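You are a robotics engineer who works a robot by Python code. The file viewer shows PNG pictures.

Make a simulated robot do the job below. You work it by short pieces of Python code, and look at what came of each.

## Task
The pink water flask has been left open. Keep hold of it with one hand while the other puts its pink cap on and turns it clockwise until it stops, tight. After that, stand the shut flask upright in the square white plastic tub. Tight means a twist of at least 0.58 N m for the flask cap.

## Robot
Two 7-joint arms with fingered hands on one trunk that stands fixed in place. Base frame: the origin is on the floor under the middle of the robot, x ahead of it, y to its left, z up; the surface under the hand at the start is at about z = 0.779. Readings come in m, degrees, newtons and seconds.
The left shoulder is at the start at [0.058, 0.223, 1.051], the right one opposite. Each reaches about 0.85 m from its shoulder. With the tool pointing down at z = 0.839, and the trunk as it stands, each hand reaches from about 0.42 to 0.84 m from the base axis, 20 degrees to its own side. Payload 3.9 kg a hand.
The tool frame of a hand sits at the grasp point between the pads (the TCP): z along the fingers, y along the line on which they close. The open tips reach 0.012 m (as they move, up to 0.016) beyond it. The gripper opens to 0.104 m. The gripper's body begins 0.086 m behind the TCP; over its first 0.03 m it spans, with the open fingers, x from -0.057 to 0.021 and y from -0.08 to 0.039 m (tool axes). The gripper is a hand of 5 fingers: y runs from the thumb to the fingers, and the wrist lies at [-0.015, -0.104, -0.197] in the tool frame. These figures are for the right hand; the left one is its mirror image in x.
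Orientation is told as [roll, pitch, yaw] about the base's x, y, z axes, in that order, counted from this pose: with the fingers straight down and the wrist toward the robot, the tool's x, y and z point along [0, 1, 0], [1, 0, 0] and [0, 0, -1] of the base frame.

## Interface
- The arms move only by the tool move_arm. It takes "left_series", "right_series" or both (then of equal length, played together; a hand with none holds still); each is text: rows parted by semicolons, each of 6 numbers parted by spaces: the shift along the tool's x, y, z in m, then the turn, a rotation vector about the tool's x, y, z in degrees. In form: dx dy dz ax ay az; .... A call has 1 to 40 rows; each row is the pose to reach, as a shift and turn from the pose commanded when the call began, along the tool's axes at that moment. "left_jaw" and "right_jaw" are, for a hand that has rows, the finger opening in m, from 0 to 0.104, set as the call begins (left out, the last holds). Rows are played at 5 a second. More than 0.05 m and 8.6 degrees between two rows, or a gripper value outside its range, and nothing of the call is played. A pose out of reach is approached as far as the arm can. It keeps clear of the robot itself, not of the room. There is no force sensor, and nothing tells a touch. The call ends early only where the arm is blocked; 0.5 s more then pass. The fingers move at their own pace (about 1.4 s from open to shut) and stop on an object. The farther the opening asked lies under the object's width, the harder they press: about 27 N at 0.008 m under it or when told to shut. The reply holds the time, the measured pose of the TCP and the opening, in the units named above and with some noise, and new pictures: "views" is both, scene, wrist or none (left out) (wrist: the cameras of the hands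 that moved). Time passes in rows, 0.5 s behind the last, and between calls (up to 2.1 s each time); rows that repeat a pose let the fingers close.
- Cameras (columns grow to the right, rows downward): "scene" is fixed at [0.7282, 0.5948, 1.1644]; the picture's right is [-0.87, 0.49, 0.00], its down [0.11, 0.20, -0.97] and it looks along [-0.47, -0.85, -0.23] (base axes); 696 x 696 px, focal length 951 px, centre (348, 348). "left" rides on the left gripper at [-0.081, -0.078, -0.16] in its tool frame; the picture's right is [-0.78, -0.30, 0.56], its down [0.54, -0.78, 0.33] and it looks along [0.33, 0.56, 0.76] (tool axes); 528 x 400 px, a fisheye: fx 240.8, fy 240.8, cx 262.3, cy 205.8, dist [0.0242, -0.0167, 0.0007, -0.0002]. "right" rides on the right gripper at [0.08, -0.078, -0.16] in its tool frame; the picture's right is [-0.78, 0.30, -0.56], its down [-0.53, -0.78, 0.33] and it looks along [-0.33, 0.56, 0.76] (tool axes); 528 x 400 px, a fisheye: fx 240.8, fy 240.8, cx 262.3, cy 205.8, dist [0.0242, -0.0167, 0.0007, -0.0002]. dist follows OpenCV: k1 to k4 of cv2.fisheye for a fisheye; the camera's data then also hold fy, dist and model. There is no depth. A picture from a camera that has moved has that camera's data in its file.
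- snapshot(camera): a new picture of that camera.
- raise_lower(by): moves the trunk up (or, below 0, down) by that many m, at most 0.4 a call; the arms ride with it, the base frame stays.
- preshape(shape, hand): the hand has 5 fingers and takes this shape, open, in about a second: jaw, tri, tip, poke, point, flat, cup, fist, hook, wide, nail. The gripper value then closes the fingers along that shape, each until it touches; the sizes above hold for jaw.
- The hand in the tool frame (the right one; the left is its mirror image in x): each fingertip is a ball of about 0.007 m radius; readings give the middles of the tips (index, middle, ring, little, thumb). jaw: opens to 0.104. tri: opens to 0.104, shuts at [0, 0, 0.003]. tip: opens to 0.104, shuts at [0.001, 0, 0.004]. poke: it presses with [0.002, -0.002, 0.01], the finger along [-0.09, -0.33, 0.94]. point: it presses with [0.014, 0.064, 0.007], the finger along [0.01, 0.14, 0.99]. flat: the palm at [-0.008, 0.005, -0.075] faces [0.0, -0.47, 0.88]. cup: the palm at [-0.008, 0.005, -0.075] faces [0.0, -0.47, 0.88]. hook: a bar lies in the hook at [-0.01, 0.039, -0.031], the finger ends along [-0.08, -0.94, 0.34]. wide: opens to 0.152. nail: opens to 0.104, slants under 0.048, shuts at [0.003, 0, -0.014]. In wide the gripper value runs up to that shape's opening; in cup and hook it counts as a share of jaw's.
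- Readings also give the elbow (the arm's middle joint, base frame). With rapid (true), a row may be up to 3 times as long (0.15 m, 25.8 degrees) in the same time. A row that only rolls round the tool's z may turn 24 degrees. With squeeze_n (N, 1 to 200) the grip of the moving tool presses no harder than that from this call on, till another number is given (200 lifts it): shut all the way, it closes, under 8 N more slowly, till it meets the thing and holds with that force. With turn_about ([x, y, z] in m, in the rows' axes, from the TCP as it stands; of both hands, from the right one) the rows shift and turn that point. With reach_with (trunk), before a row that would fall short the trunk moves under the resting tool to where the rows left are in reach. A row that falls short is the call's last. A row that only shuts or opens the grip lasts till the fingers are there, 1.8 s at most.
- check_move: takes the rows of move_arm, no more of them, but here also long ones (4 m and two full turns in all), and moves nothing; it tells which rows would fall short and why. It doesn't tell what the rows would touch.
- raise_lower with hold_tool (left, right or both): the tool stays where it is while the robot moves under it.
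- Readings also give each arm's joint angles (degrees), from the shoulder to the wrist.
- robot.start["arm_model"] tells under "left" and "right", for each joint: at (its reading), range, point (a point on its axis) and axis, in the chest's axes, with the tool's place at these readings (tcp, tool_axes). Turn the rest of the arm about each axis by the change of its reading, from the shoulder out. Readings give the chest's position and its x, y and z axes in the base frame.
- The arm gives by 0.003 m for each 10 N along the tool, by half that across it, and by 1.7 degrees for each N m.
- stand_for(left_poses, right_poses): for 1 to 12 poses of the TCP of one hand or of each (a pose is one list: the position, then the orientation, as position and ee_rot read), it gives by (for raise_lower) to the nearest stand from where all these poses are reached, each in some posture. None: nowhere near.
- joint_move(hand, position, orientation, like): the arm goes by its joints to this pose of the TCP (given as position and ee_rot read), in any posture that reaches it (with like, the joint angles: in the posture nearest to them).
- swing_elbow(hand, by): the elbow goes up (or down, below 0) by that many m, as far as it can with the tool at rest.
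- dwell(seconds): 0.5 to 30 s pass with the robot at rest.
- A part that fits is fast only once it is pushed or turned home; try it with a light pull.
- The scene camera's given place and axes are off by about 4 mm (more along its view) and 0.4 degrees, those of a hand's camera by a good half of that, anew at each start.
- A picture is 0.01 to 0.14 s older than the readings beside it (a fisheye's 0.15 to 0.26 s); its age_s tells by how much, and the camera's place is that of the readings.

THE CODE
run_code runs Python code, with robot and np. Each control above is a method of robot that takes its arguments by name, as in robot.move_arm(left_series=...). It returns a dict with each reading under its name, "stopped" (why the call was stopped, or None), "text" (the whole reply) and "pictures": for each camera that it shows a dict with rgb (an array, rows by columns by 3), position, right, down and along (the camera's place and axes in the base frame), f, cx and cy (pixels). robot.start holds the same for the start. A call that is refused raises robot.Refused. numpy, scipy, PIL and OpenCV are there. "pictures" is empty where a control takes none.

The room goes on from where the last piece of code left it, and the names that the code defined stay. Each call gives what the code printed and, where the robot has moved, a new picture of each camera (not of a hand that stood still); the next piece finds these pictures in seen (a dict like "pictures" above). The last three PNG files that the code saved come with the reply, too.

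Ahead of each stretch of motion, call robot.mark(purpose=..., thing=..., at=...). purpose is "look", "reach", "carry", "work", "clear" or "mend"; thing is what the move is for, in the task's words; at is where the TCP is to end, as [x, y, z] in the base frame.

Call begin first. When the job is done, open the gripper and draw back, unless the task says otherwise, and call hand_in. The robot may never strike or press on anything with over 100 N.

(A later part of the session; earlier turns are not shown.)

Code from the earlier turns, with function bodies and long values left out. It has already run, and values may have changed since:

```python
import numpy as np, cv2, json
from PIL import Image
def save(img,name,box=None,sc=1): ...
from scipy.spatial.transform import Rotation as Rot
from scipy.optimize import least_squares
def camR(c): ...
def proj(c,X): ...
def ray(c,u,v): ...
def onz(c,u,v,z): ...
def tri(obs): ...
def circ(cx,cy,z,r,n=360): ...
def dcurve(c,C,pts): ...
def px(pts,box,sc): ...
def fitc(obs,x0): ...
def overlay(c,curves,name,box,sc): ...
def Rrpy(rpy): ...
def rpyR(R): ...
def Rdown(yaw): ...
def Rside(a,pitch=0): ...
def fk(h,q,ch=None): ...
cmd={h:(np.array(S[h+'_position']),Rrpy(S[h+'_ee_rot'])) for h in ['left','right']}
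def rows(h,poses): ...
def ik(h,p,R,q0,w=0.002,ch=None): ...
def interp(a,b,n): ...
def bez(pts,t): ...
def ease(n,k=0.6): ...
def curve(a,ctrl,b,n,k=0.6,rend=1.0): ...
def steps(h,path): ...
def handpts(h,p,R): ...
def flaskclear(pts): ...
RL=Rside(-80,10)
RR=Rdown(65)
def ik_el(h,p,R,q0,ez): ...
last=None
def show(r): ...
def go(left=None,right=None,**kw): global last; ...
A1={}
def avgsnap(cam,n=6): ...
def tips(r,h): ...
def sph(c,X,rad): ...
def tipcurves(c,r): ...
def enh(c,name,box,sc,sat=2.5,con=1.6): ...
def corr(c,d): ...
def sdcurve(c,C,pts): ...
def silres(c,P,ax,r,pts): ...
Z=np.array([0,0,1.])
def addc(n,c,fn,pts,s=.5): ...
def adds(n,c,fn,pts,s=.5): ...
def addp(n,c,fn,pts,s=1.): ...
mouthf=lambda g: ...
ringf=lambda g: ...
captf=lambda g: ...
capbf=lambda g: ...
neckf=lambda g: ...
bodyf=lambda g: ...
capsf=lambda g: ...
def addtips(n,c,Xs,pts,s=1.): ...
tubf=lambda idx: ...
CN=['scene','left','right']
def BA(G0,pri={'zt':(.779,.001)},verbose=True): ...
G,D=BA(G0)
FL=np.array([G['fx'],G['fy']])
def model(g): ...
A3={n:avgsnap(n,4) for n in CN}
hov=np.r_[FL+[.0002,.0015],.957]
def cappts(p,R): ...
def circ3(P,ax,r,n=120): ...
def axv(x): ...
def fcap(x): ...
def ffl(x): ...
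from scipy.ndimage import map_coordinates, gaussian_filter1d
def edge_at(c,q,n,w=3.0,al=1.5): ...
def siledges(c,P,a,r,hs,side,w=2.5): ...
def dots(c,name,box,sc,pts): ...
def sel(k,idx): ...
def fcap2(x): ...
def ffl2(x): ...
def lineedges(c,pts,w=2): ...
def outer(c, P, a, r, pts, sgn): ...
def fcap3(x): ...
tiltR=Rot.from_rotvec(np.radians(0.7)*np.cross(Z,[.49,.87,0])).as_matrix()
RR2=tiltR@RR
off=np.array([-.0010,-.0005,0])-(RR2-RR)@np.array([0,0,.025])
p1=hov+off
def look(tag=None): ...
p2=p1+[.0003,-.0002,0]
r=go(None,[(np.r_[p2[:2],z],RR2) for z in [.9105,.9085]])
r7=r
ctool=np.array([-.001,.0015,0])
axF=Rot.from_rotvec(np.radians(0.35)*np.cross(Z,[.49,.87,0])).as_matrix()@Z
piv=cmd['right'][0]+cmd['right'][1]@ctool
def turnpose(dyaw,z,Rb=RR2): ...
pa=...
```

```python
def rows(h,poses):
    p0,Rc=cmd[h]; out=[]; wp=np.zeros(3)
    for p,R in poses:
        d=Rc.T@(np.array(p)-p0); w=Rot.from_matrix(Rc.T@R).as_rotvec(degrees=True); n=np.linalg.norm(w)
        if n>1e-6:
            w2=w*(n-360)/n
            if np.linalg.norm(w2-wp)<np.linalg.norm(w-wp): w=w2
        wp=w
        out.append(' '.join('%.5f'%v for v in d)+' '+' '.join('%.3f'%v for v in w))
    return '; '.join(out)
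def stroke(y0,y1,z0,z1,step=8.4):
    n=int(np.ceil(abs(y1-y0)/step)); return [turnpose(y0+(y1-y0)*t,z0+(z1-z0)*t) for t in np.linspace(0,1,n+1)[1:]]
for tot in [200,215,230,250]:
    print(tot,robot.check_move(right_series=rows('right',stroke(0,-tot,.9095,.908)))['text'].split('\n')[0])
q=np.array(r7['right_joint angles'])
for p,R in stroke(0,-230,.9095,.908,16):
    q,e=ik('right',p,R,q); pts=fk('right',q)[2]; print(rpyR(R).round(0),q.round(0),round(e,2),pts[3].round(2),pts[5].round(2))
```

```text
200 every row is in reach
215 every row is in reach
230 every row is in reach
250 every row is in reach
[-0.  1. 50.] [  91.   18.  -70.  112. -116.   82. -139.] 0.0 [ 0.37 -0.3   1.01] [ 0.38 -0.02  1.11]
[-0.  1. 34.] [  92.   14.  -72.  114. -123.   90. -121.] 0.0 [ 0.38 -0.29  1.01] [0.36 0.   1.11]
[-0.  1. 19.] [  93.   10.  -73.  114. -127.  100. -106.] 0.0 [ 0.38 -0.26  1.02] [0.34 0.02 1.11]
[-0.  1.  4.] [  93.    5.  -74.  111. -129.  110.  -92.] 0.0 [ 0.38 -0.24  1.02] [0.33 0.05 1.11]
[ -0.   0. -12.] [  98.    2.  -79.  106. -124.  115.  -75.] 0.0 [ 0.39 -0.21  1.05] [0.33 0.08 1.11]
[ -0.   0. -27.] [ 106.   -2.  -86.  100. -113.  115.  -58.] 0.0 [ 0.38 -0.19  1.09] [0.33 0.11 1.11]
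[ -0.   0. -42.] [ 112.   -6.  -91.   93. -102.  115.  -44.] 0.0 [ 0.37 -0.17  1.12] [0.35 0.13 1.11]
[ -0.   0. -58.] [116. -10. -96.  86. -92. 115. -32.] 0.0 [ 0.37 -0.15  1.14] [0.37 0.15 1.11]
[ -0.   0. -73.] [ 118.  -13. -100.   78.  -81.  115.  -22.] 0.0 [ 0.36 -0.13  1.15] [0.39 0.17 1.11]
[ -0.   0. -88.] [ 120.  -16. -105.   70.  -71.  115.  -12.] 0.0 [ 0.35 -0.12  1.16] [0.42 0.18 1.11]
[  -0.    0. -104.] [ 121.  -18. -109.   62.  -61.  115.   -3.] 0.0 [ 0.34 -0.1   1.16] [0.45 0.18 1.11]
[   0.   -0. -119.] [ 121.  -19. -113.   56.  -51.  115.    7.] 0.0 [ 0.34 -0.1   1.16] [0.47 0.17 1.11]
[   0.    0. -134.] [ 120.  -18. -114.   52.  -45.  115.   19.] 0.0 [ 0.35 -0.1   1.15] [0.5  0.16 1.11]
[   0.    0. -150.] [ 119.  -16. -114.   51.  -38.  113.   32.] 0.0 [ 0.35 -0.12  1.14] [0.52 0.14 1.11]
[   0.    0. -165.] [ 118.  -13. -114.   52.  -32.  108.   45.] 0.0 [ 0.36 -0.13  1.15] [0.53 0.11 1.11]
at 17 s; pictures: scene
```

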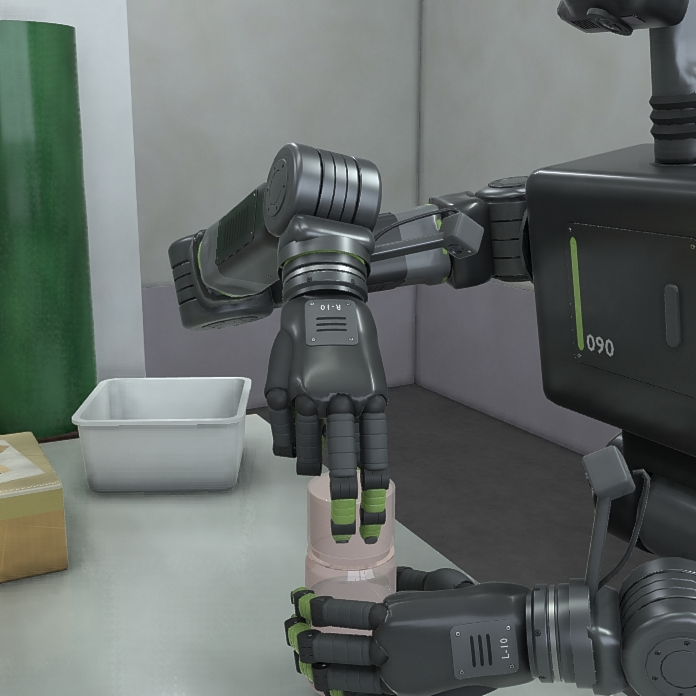

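```python
robot.mark(purpose='work',thing='the pink cap: turn it clockwise',at=[float(v) for v in np.r_[piv[:2],.909]])
r=go(None,stroke(0,-220,.9095,.908)); r8=r; print(r['right_fingertips'],r['left_fingertips'])
A8=look()
```

```text
left [0.434  0.0616 0.8422] [-80.0, 0.0, 9.7] w 0.0447 | err mm [-1.1  0.1  0.2] rot(base) [ 0.   0.  -0.3] elbow [0.068, 0.4181, 0.7854] q [7.6, 37.7, -21.9, 129.8, 41.1, -26.0, 78.6]
right [0.4357 0.071  0.9097] [0.3, -0.3, -154.8] w 0.046 | err mm [0.1 1.1 1.7] rot(base) [-0.22  0.3   0.2 ] elbow [0.3648, -0.128, 1.1277] q [114.3, -13.4, -105.0, 51.3, -44.2, 114.8, 40.9]
t 23.0 stopped None chest [0.02, 0.0021, 1.0559]
["right joints allow a turn about the tool's z of: [160.0, -230.0]"]
[[0.0081, 0.0335, 0.0037], [-0.0093, 0.0337, 0.005], [-0.0247, -0.0058, -0.0658], [-0.0365, -0.0063, -0.0714], [0.0029, -0.0327, 0.0034]] [[-0.0061, 0.0306, 0.0035], [0.0105, 0.0331, 0.0044], [0.0274, 0.035, 0.0001], [0.0411, 0.0362, -0.012], [-0.001, -0.0334, 0.0028]]
at 23 s; pictures: scene, right, a.png, b.png
```

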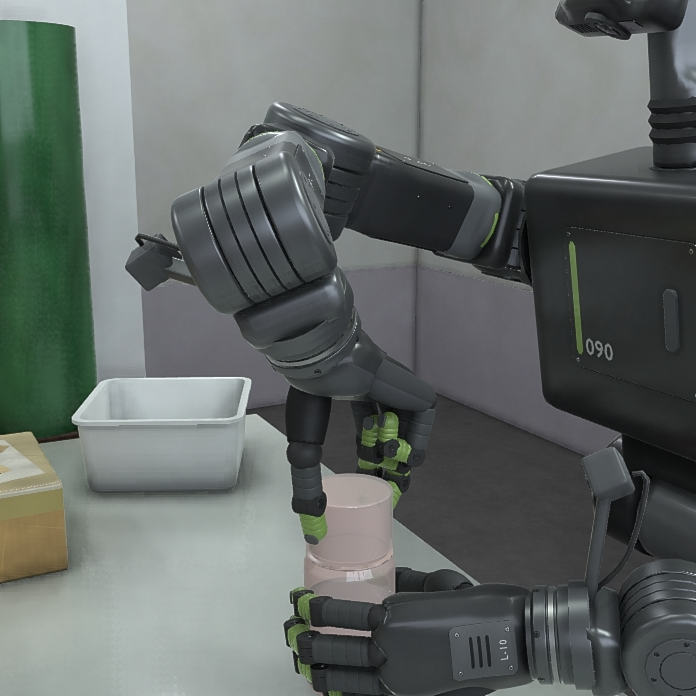

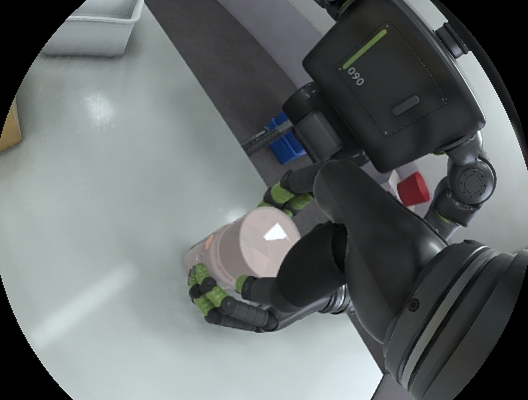

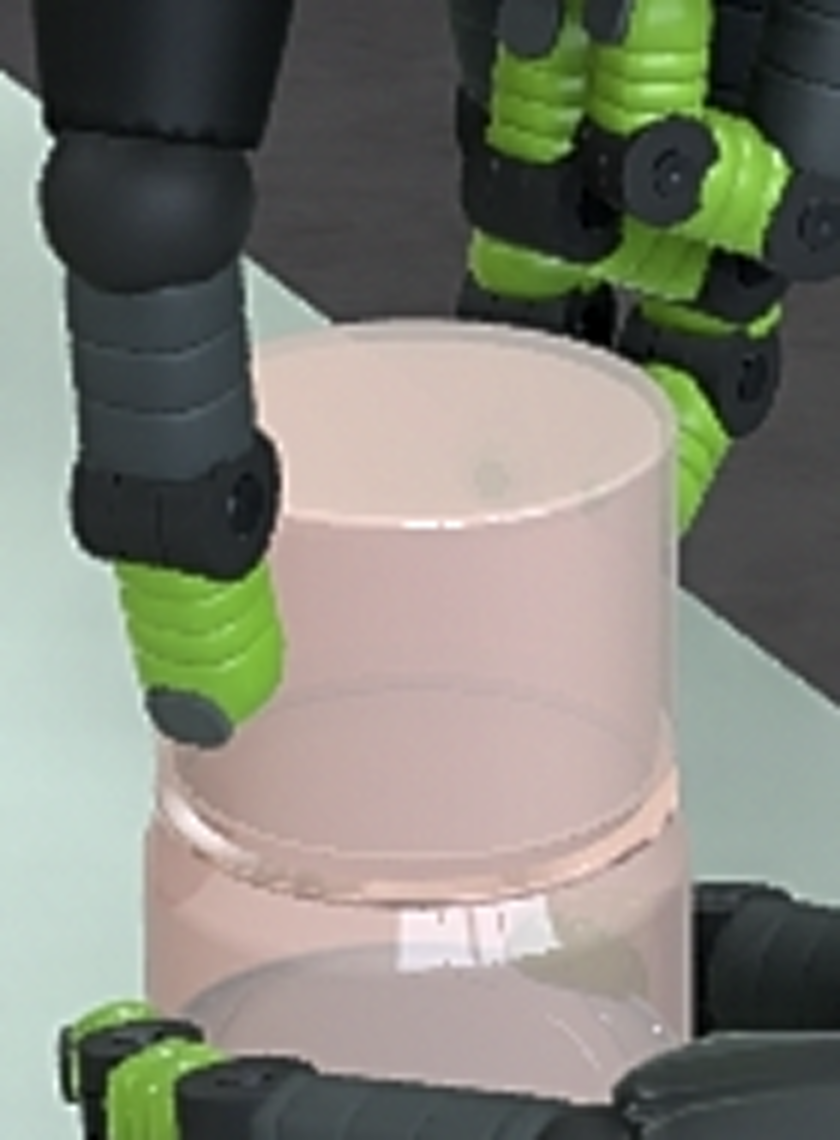

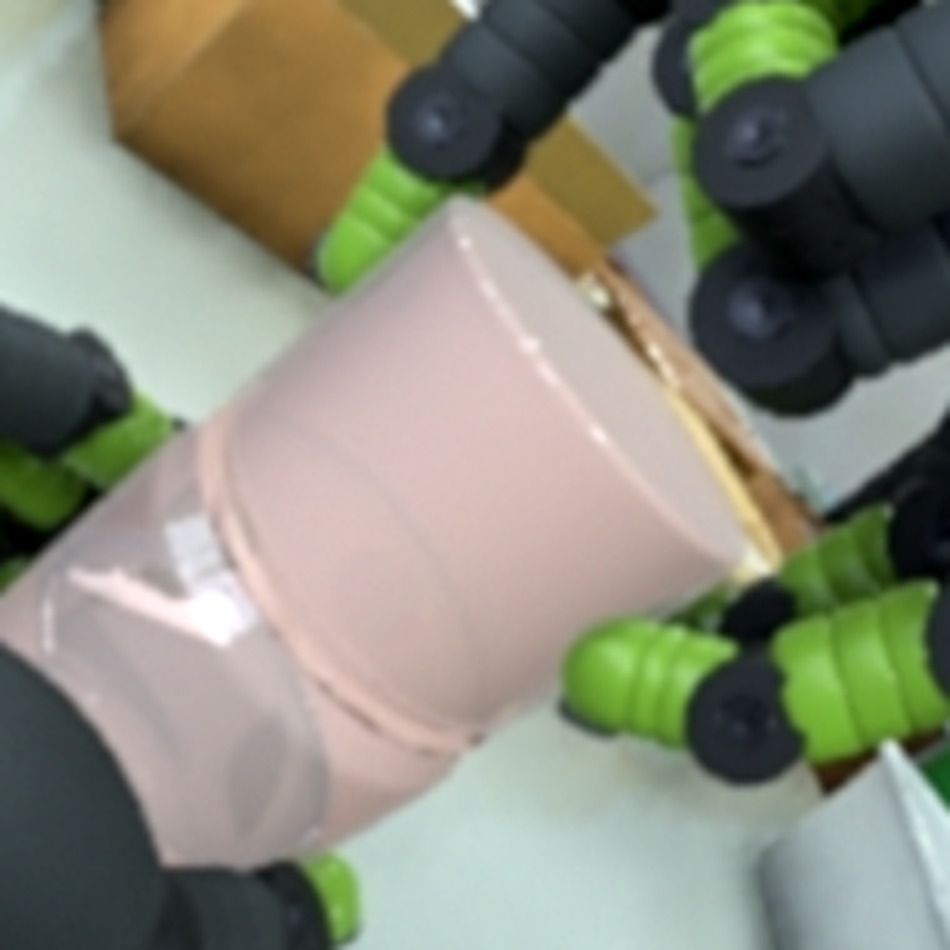

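```python
p0,Rc=cmd['right']
back=[(p0,Rc)]+[(p0,Rc@Rot.from_rotvec([0,0,-np.radians(a)]).as_matrix()) for a in [6,18,36,57,79,101,123,145,166,185,200]]
back+=interp(back[-1],turnpose(0,.9095),3)
print(steps('right',back))
ck=robot.check_move(right_series=rows('right',back)); print(ck['text'].split('\n')[0])
if ck['text'].startswith('every row'):
    robot.mark(purpose='reach',thing='the pink cap: a new grip for the next turn',at=[float(v) for v in back[-1][0]])
    r=go(None,back,right_jaw=0.082); r9=r; print(r['right_fingertips'],r['left_fingertips'])
    A9=look()
```

```text
(np.float64(0.0012), np.float64(22.0))
every row is in reach
left [0.4348 0.0598 0.8429] [-80.0, 0.0, 9.8] w 0.0444 | err mm [-0.3 -1.7  0.9] rot(base) [-0.   0.  -0.2] elbow [0.0664, 0.4179, 0.7874] q [7.6, 37.8, -22.0, 129.8, 40.7, -25.7, 78.9]
right [0.4314 0.069  0.9103] [-0.2, 0.6, 65.1] w 0.0832 | err mm [-0.9 -0.2  0.8] rot(base) [-0.02 -0.27  0.1 ] elbow [0.3594, -0.3289, 1.119] q [112.4, 22.5, -93.4, 109.2, -93.7, 54.1, -153.8]
t 27.4 stopped None chest [0.0184, 0.0007, 1.0571]
["right joints allow a turn about the tool's z of: [360.0, -10.0]"]
[[0.0079, 0.0489, 0.0045], [-0.0093, 0.0479, 0.0038], [-0.0251, -0.0069, -0.0553], [-0.0365, -0.0089, -0.0616], [0.0001, -0.049, 0.0033]] [[-0.0072, 0.0307, 0.0035], [0.011, 0.0325, 0.0042], [0.0281, 0.0355, 0.0003], [0.0411, 0.0362, -0.012], [-0.001, -0.0334, 0.0028]]
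at 27 s; pictures: scene, right, a.png, b.png
```

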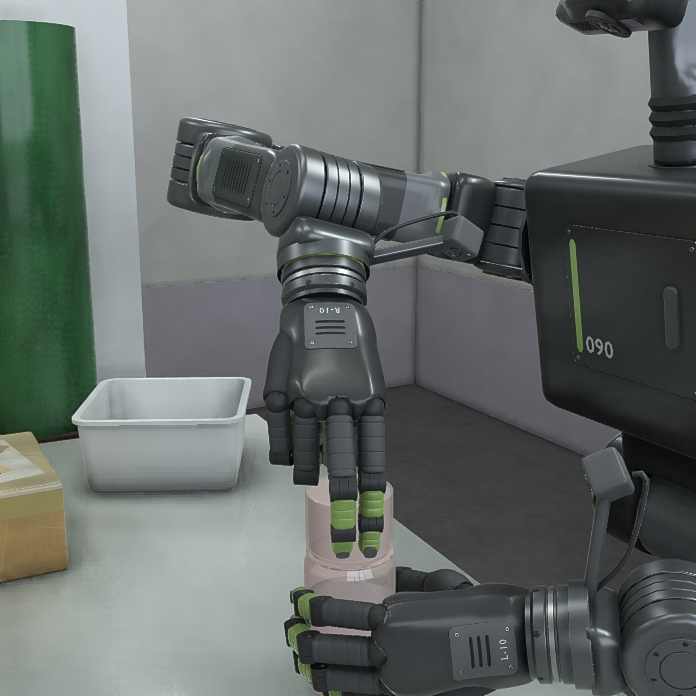

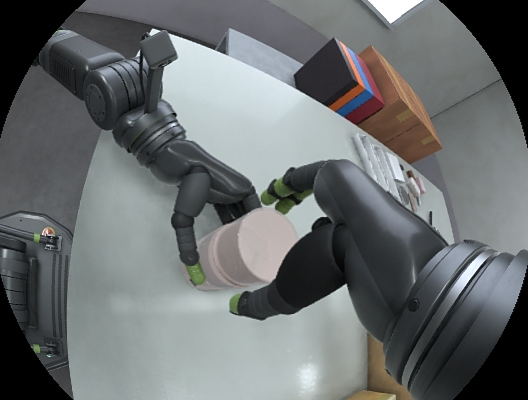

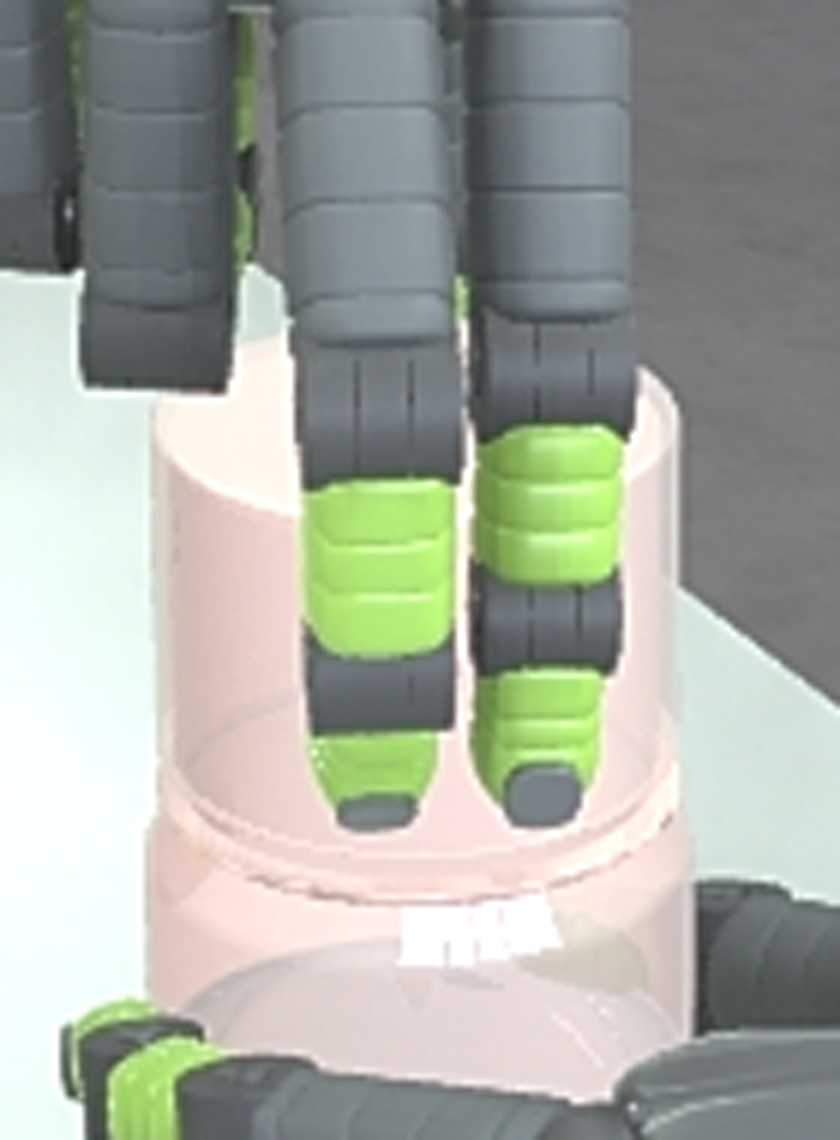

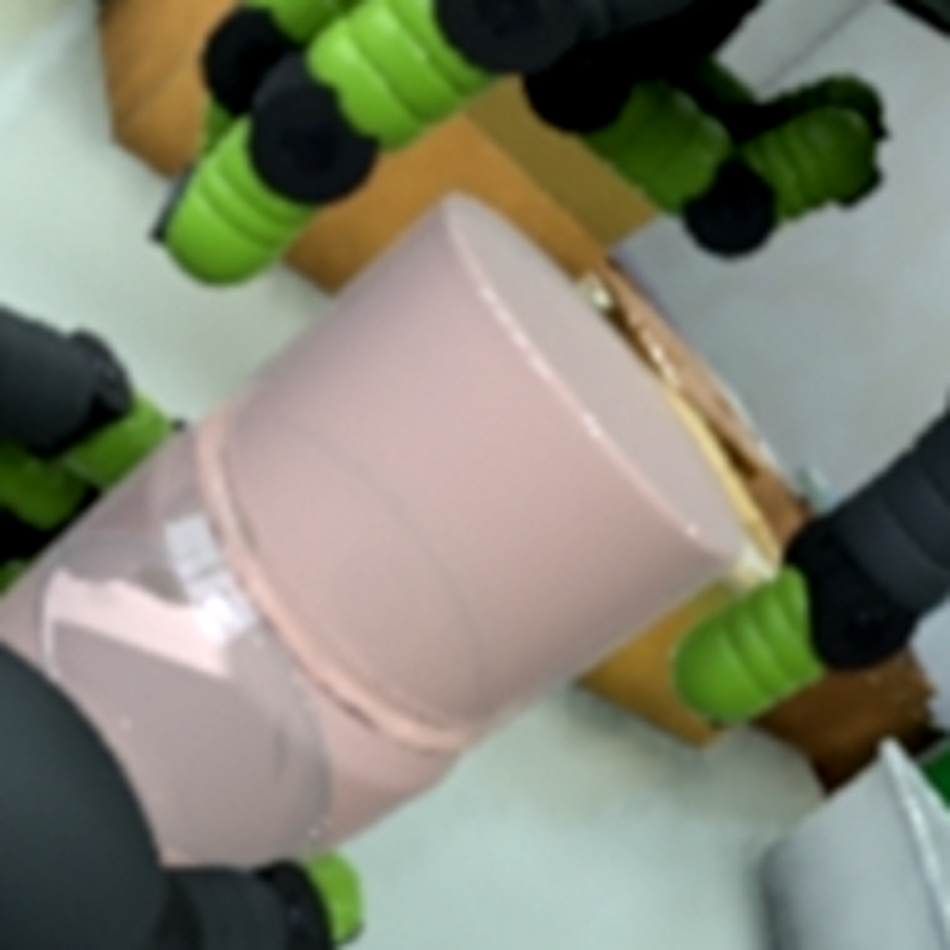

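```python
piv=piv+[.0006,.0002,0]
robot.mark(purpose='work',thing='the pink cap: turn it clockwise until tight',at=[float(v) for v in np.r_[piv[:2],.908]])
r=go(None,[cmd['right']],right_jaw=0.0); print(r['right_fingertips'])
def give(r):
    e=lambda h:Rot.from_matrix(Rrpy(r[h+'_ee_rot'])@cmd[h][1].T).as_rotvec(degrees=True)[2]
    return round(-(e('left')+.2),2),round(e('right'),2)
yw=0; zc=lambda y:.9095+y/360*.0043
log=[]
for dy in [58,33,33]:
    r=go(None,stroke(yw,yw-dy,zc(yw),zc(yw-dy))); yw-=dy; g=give(r); log.append(r)
    print('TURNED',yw,'give L,R',g,r['right_fingertips'],r['left_fingertips'])
    if max(g)>0.45 or r['stopped']: break
A10=look()
```

```text
left [0.4347 0.0596 0.8428] [-80.0, -0.1, 9.8] w 0.0444 | err mm [-0.4 -1.9  0.8] rot(base) [ 0.02 -0.1  -0.2 ] elbow [0.0664, 0.4179, 0.7874] q [7.6, 37.7, -22.1, 129.8, 40.6, -25.7, 78.9]
right [0.4315 0.0691 0.9103] [0.0, 0.7, 64.8] w 0.0581 | err mm [-0.8 -0.1  0.8] rot(base) [-0.03 -0.05 -0.2 ] elbow [0.3594, -0.3289, 1.119] q [112.4, 22.5, -93.4, 109.1, -93.7, 54.2, -153.5]
t 29.1 stopped None chest [0.0184, 0.0008, 1.0571]
["right joints allow a turn about the tool's z of: [360.0, -10.0]"]
[[0.008, 0.0355, 0.0039], [-0.0095, 0.0361, 0.004], [-0.0251, -0.0069, -0.0553], [-0.0365, -0.0089, -0.0616], [0.0002, -0.0375, 0.0032]]
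left [0.4339 0.0583 0.8424] [-80.0, 0.0, 8.9] w 0.0412 | err mm [-1.2 -3.2  0.4] rot(base) [ 0.   0.  -1.1] elbow [0.0718, 0.42, 0.7881] q [8.5, 38.3, -23.0, 129.4, 41.6, -25.4, 78.5]
right [0.4305 0.0744 0.9104] [-0.1, 0.4, 7.7] w 0.0447 | err mm [-2.4  3.3  1.6] rot(base) [ 0.17 -0.13  0.7 ] elbow [0.3645, -0.2519, 1.1646] q [120.5, 8.5, -97.9, 111.9, -109.2, 82.2, -81.0]
t 31.0 stopped None chest [0.0192, 0.001, 1.0572]
["right joints allow a turn about the tool's z of: [330.0, -70.0]"]
TURNED -58 give L,R (np.float64(0.9), np.float64(0.7)) [[0.0109, 0.0312, 0.0039], [-0.008, 0.0341, 0.0042], [-0.0247, -0.0046, -0.065], [-0.0371, -0.0053, -0.0695], [-0.0024, -0.0335, 0.0033]] [[-0.0059, 0.0267, 0.0035], [0.0094, 0.0281, 0.0033], [0.0276, 0.0322, -0.0003], [0.0424, 0.0353, -0.0117], [0.0007, -0.0296, 0.0018]]
at 31 s; pictures: scene, right, left, a.png, b.png
```

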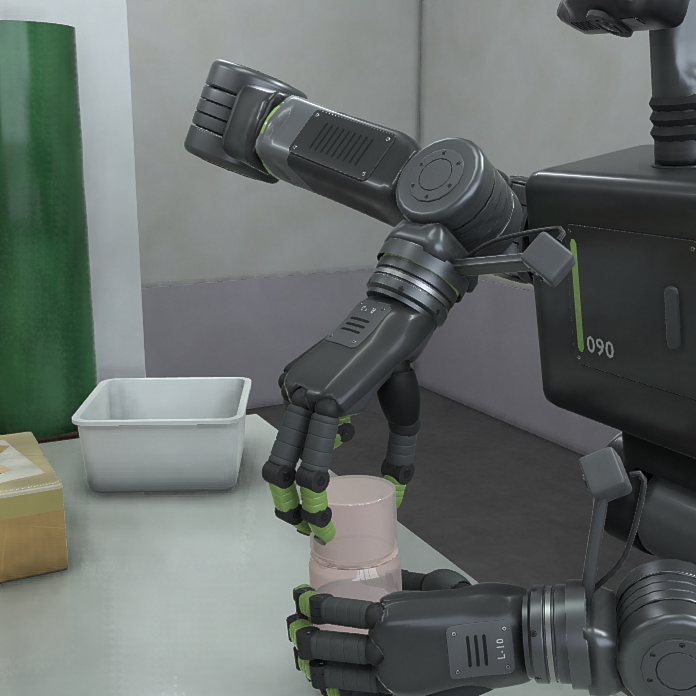

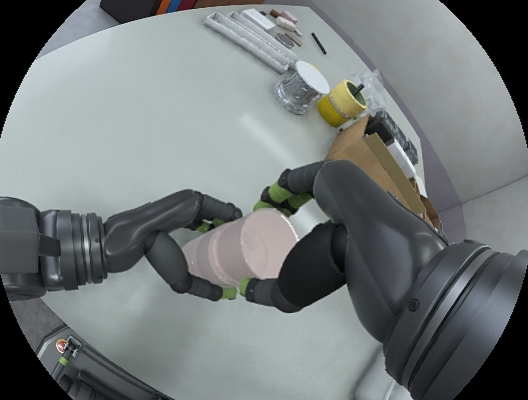

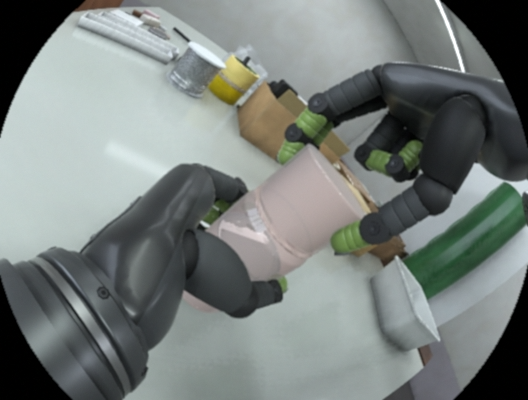

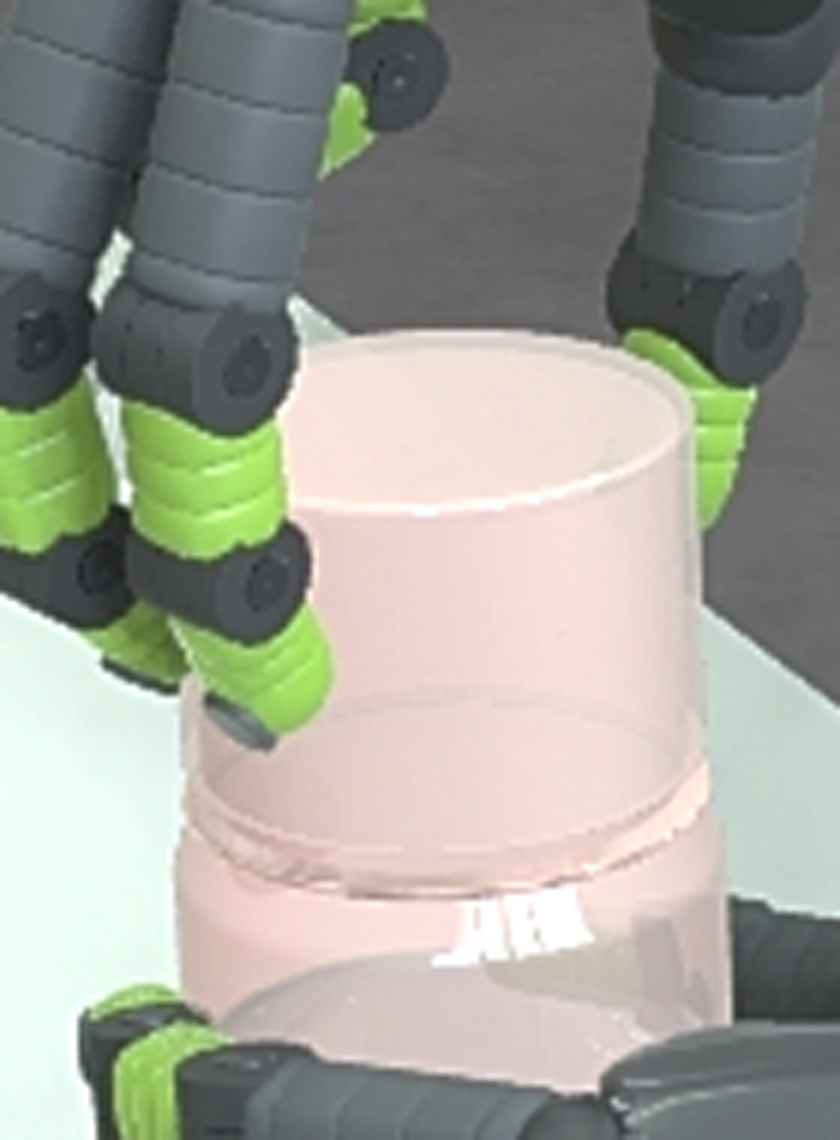

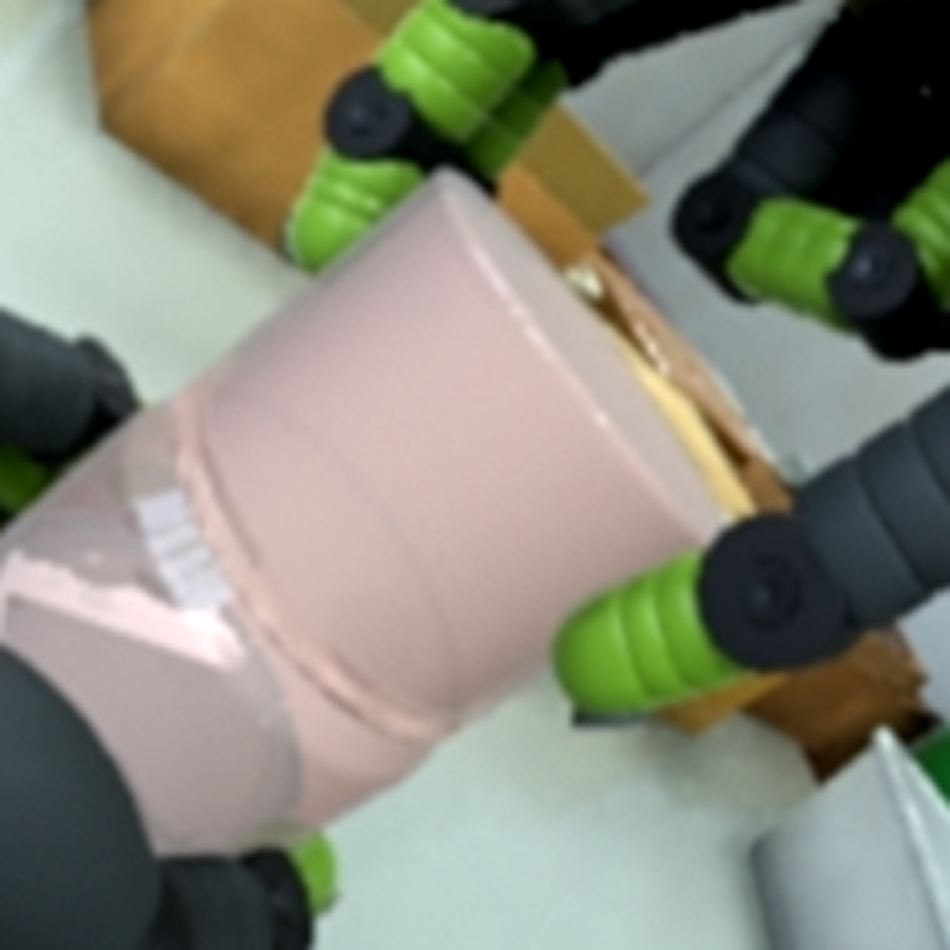

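```python
def unwrap(c,P,a,r,zs=(-.135,-.035),n=(200,720)):
    a=a/np.linalg.norm(a); u=np.cross([0,1.,0],a);u/=np.linalg.norm(u);v=np.cross(a,u)
    th=np.radians(np.linspace(-180,180,n[1],endpoint=False)); h=np.linspace(zs[1],zs[0],n[0])
    N=np.cos(th)[:,None]*u+np.sin(th)[:,None]*v
    X=P+h[:,None,None]*a+r*N[None]
    q=proj(c,X.reshape(-1,3)); img=np.stack([map_coordinates(c['rgb'][...,k].astype(float),[q[:,1],q[:,0]],order=1) for k in range(3)],1).reshape(n[0],n[1],3)
    vis=((c['position']-X)*N[None]).sum(2)>0; img[~vis]*=0.75
    g=img.mean(2,keepdims=True); img=np.clip(g+(img-g)*2.5,0,255)
    return img.astype(np.uint8)
Pm=np.array([.4340,.0722,.921])
ims=[unwrap(corr(A[n],D[n]),P,Z,.0313) for A,n,P in [(A1,'right',np.r_[FL,.92]),(A3,'right',Pm),(A8,'right',Pm),(A9,'right',Pm),(A10,'right',Pm+[-.001,.006,0])]]
Image.fromarray(np.vstack(ims)).save('a.png')
Image.fromarray(np.hstack([cv2.resize(A['scene']['rgb'][460:696,280:430],None,fx=4,fy=4,interpolation=cv2.INTER_CUBIC) for A in (A9,A10)])).save('b.png')
enh(A10['right'],'c.png',(140,170,320,320),6,2,1.3)
```

```text
at 31 s; pictures: a.png, b.png, c.png
```

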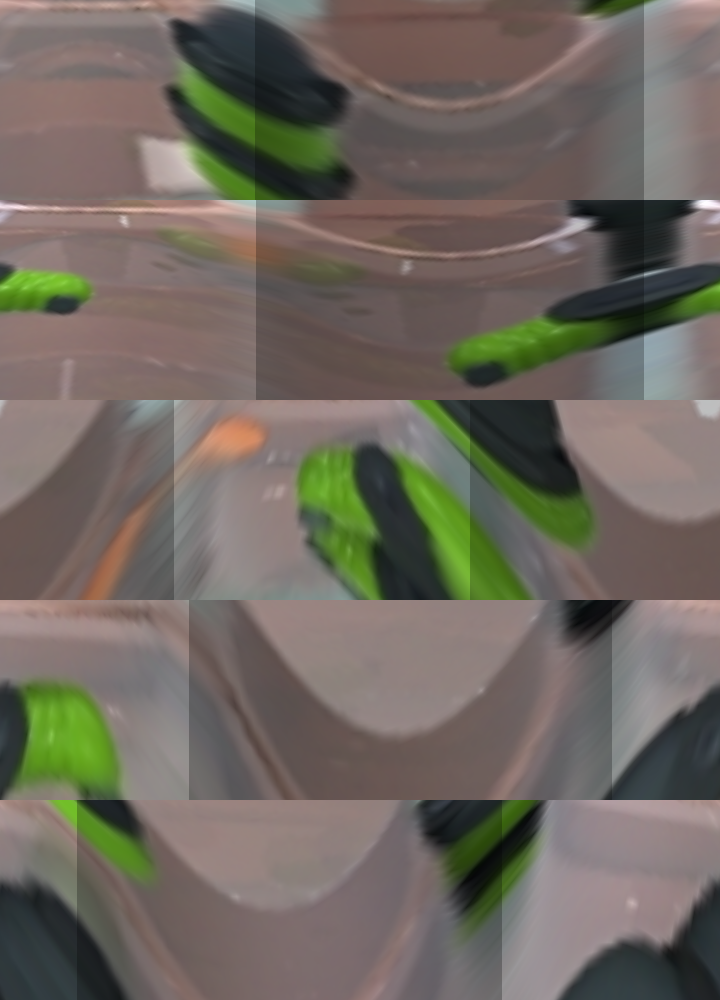

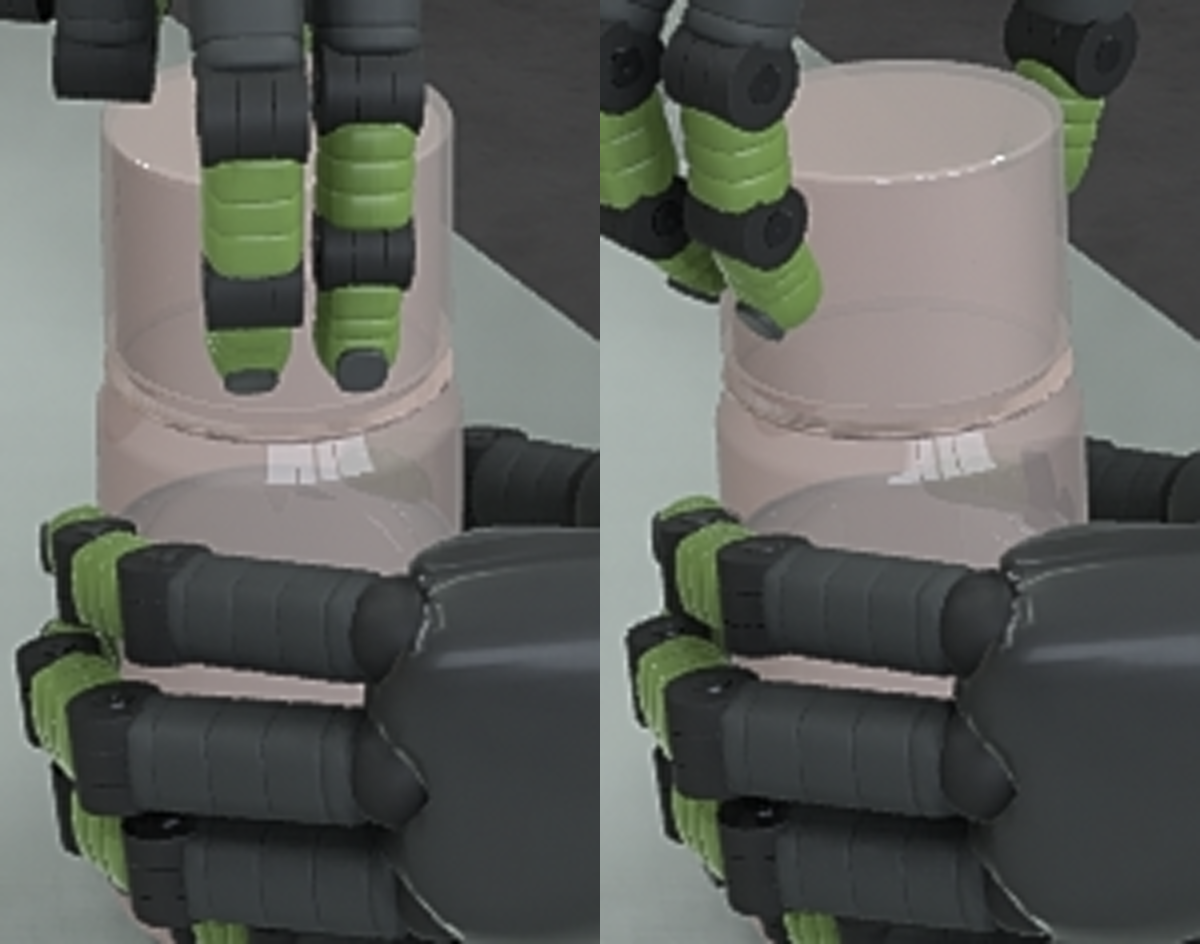

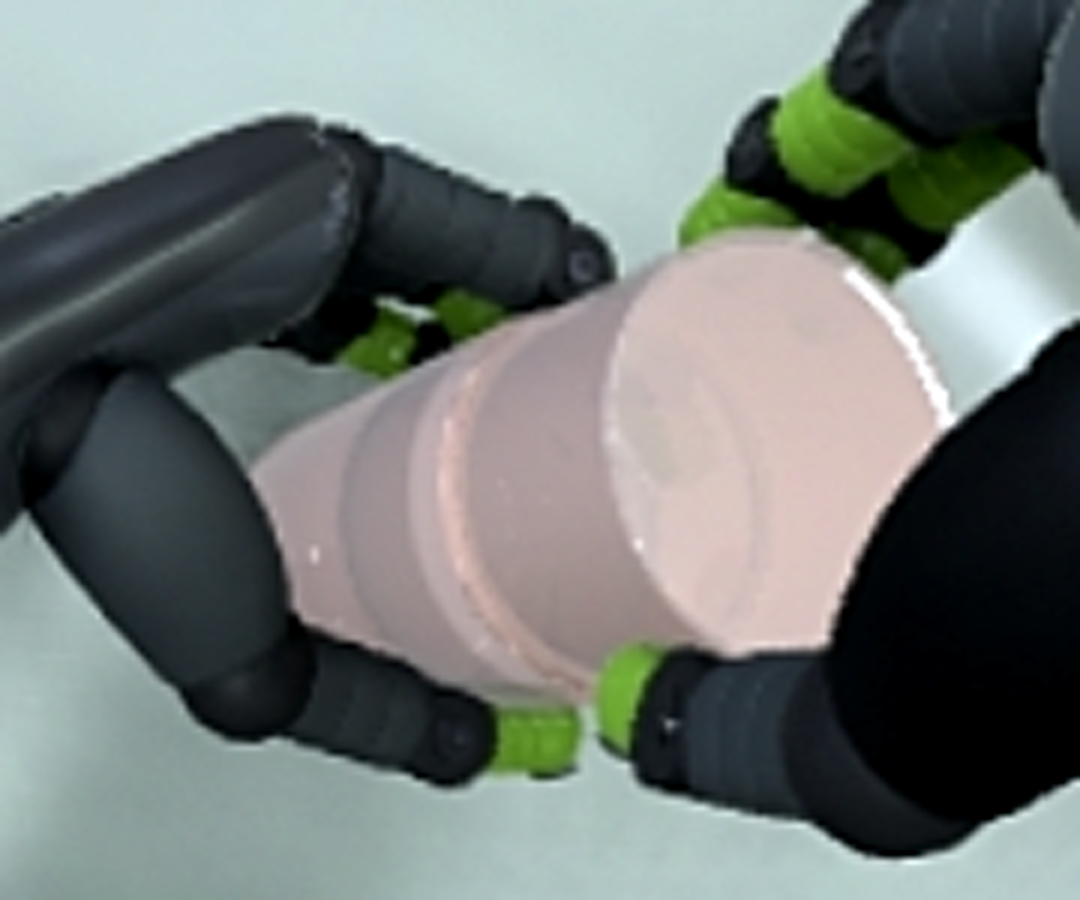

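```python
# whole shut flask as one body: P = centre of the cap's top, a = axis
def flaskfit(A,x0,views,it=4,draw=True,w0=4):
    x=np.array(x0,float); cams={n:corr(A[n],D[n]) for n in views}
    for k in range(it):
        P=x[:3];a=axv(x[3:5]); ob=[]
        for n,c in cams.items():
            for (r,hs,side) in views[n]:
                e=siledges(c,P,a,r,hs,side,w0 if k<2 else 2); e=e[e[:,2]>9]
                if len(e): ob.append((n,'s',r,e[:,:2]))
        c=cams['scene']; C=circ3(P,a,.029,360); q=proj(c,C); cen=proj(c,P)[0]; pts=[]
        for i in range(0,360,6):
            if q[i,1]<cen[1]-4:
                t=q[(i+1)%360]-q[i-1];t/=np.linalg.norm(t); e,g,s=edge_at(c,q[i],np.array([t[1],-t[0]]),w0 if k<2 else 2)
                if g>25: pts.append(e)
        def f(x):
            P=x[:3];a=axv(x[3:5])
            o=[silres(cams[n],P-.04*a,a,r,p) for n,_,r,p in ob]
            o.append(sdcurve(cams['scene'],circ3(P,a,.029),np.array(pts)) if pts else [(x[2]-x0[2])*1e3])
            return np.concatenate(o)
        res=least_squares(f,x,x_scale=.001,loss='cauchy',f_scale=.5); x=res.x
    P=x[:3];a=axv(x[3:5])
    print('top',P.round(4),'lean deg',np.degrees(x[3:5]).round(2),'at grip',(P-a*(P[2]-.843)).round(4),'bottom',(P-.145*a).round(4),'n',len(res.fun),'med',np.median(np.abs(res.fun)).round(2))
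    if draw:
        cs=[circ3(P,a,.029),circ3(P-.0397*a,a,.0297),circ3(P-.055*a,a,.0314),circ3(P-.135*a,a,.0314)]
        overlay(cams['scene'],cs,'a.png',(270,450,440,696),4)
        if 'left' in cams: overlay(cams['left'],cs,'b.png',(170,120,400,330),4)
        overlay(corr(A['right'],D['right']),cs,'c.png',(160,180,320,320),5)
    return x
hc=np.arange(-.037,-.003,.003); hb=np.arange(-.082,-.053,.003)
V={'scene':[(.0297,hc,1),(.0297,hc,-1),(.0314,hb,1),(.0314,hb,-1)],'left':[(.0297,hc,1),(.0297,hc,-1),(.0314,hb,1),(.0314,hb,-1)]}
x9=flaskfit(A9,[.4345,.0722,.9245,0,0],V,draw=False)
x10=flaskfit(A10,[.4330,.0745,.9245,0,-.06],V)
for rr,x in [(r9,x9),(last,x10)]:
    P=x[:3];a=axv(x[3:5]); g=P-a*(P[2]-.843)
    print('axis in left tool',(Rrpy(rr['left_ee_rot']).T@(g-rr['left_position'])).round(4))
```

```text
top [0.4347 0.0717 0.9248] lean deg [ 0.52 -0.09] at grip [0.4339 0.0718 0.843 ] bottom [0.4334 0.0719 0.7798] n 78 med 0.15
top [0.4338 0.0732 0.9253] lean deg [ 0.88 -3.69] at grip [0.4326 0.0785 0.8432] bottom [0.4316 0.0825 0.7806] n 85 med 0.14
axis in left tool [ 0.002   0.0012 -0.0118]
axis in left tool [ 0.0027  0.0018 -0.02  ]
at 31 s; pictures: a.png, b.png, c.png
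```

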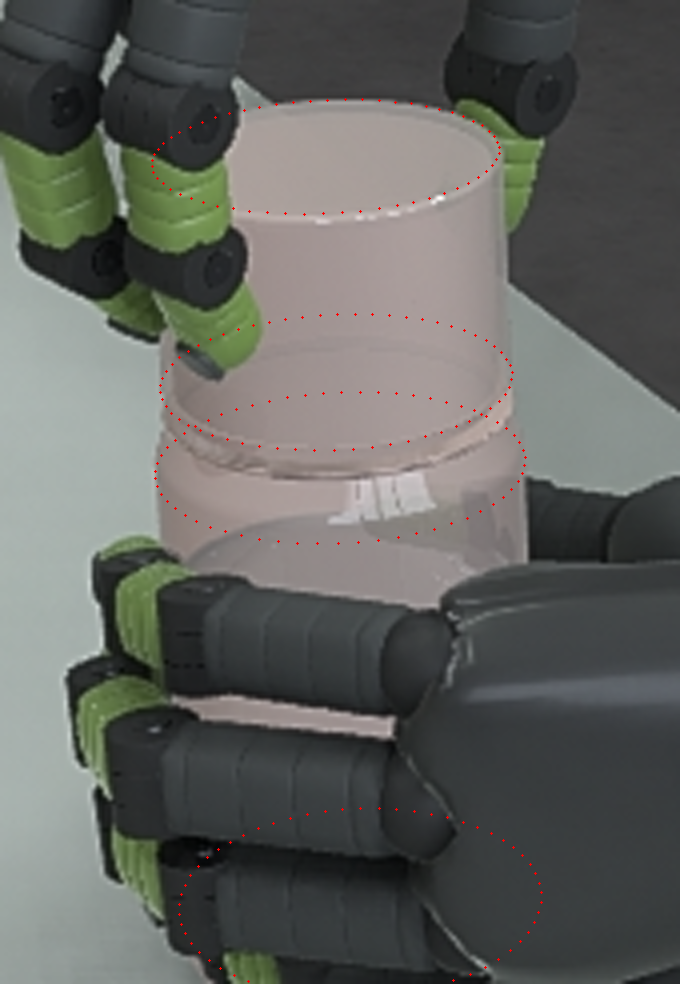

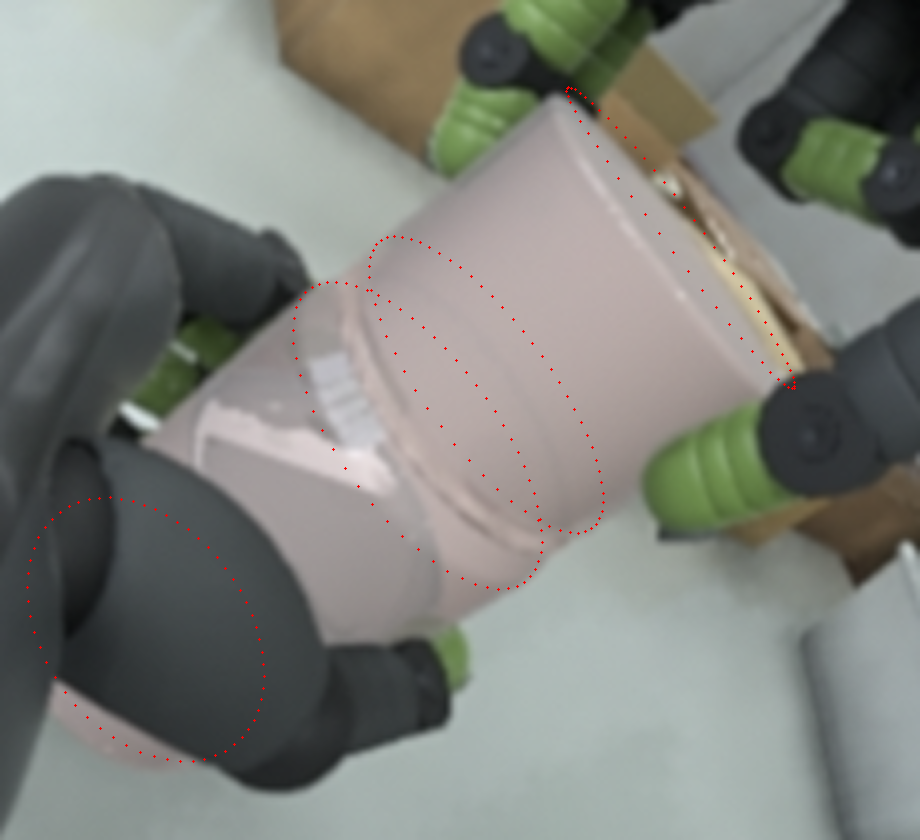

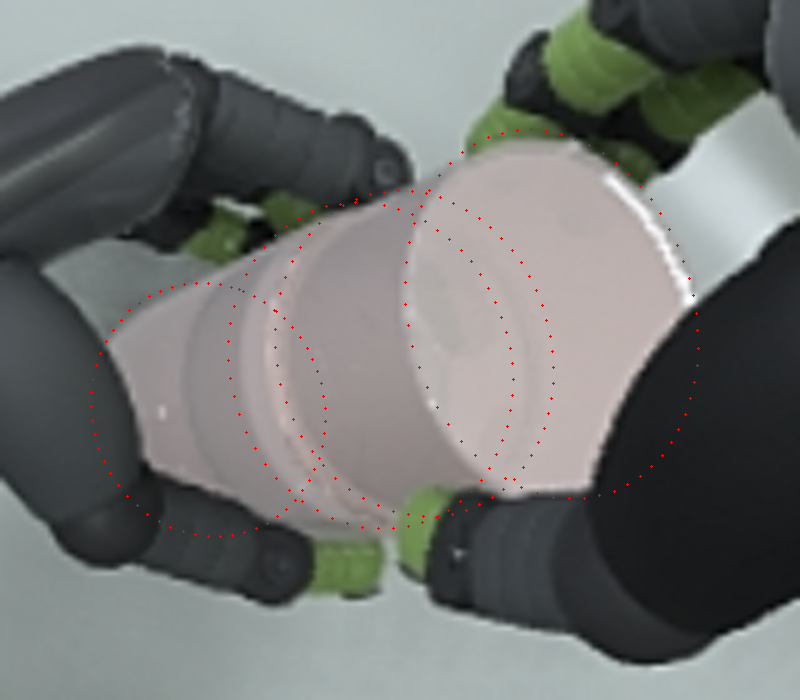

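```python
robot.mark(purpose='mend',thing='the pink flask: move the left grip back to its widest line, as it slipped',at=[0.4325,0.072,0.843])
gL2=np.array([.4335,.0722,.842])
pL=[cmd['left']]+interp(cmd['left'],(gL2,RL),2)
r=go(pL,None,left_jaw=0.072); r11=r; print(r['right_fingertips'],r['left_fingertips'])
A11={n:avgsnap(n,4) for n in CN}
x11=flaskfit(A11,[.4345,.0705,.9245,0.01,-.04],V,it=5,w0=5)
P=x11[:3];a=axv(x11[3:5]); g=P-a*(P[2]-.843)
print('axis in left tool',(Rrpy(r['left_ee_rot']).T@(g-r['left_position'])).round(4))
```

```text
left [0.4323 0.0734 0.8412] [-80.2, 0.1, 9.9] w 0.0711 | err mm [-1.2  1.2 -0.8] rot(base) [-0.21  0.06 -0.1 ] elbow [0.0633, 0.4308, 0.7974] q [6.6, 40.4, -21.3, 129.8, 42.8, -23.7, 78.7]
right [0.4323 0.0718 0.9113] [-0.1, 0.5, 6.7] w 0.0452 | err mm [-0.6  0.7  2.5] rot(base) [ 0.16 -0.04 -0.3 ] elbow [0.3645, -0.2519, 1.1646] q [120.5, 8.5, -97.9, 111.9, -109.0, 82.6, -80.4]
t 33.1 stopped None chest [0.0189, 0.0011, 1.0572]
["left joints allow a turn about the tool's z of: [360.0, -120.0]"]
[[0.009, 0.0324, 0.0042], [-0.0095, 0.0339, 0.0042], [-0.0258, -0.0057, -0.0653], [-0.0371, -0.0053, -0.0695], [0.0009, -0.0326, 0.0031]] [[-0.0059, 0.0432, 0.0036], [0.0109, 0.0427, 0.0038], [0.027, 0.0446, -0.0006], [0.042, 0.0445, -0.0143], [-0.0005, -0.0434, 0.0029]]
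top [0.434  0.0709 0.9253] lean deg [ 1.24 -5.45] at grip [0.4322 0.0787 0.8434] bottom [0.4308 0.0846 0.781 ] n 87 med 0.19
axis in left tool [-0.0013  0.0008 -0.0055]
at 33 s; pictures: scene, left, a.png, b.png, c.png
```

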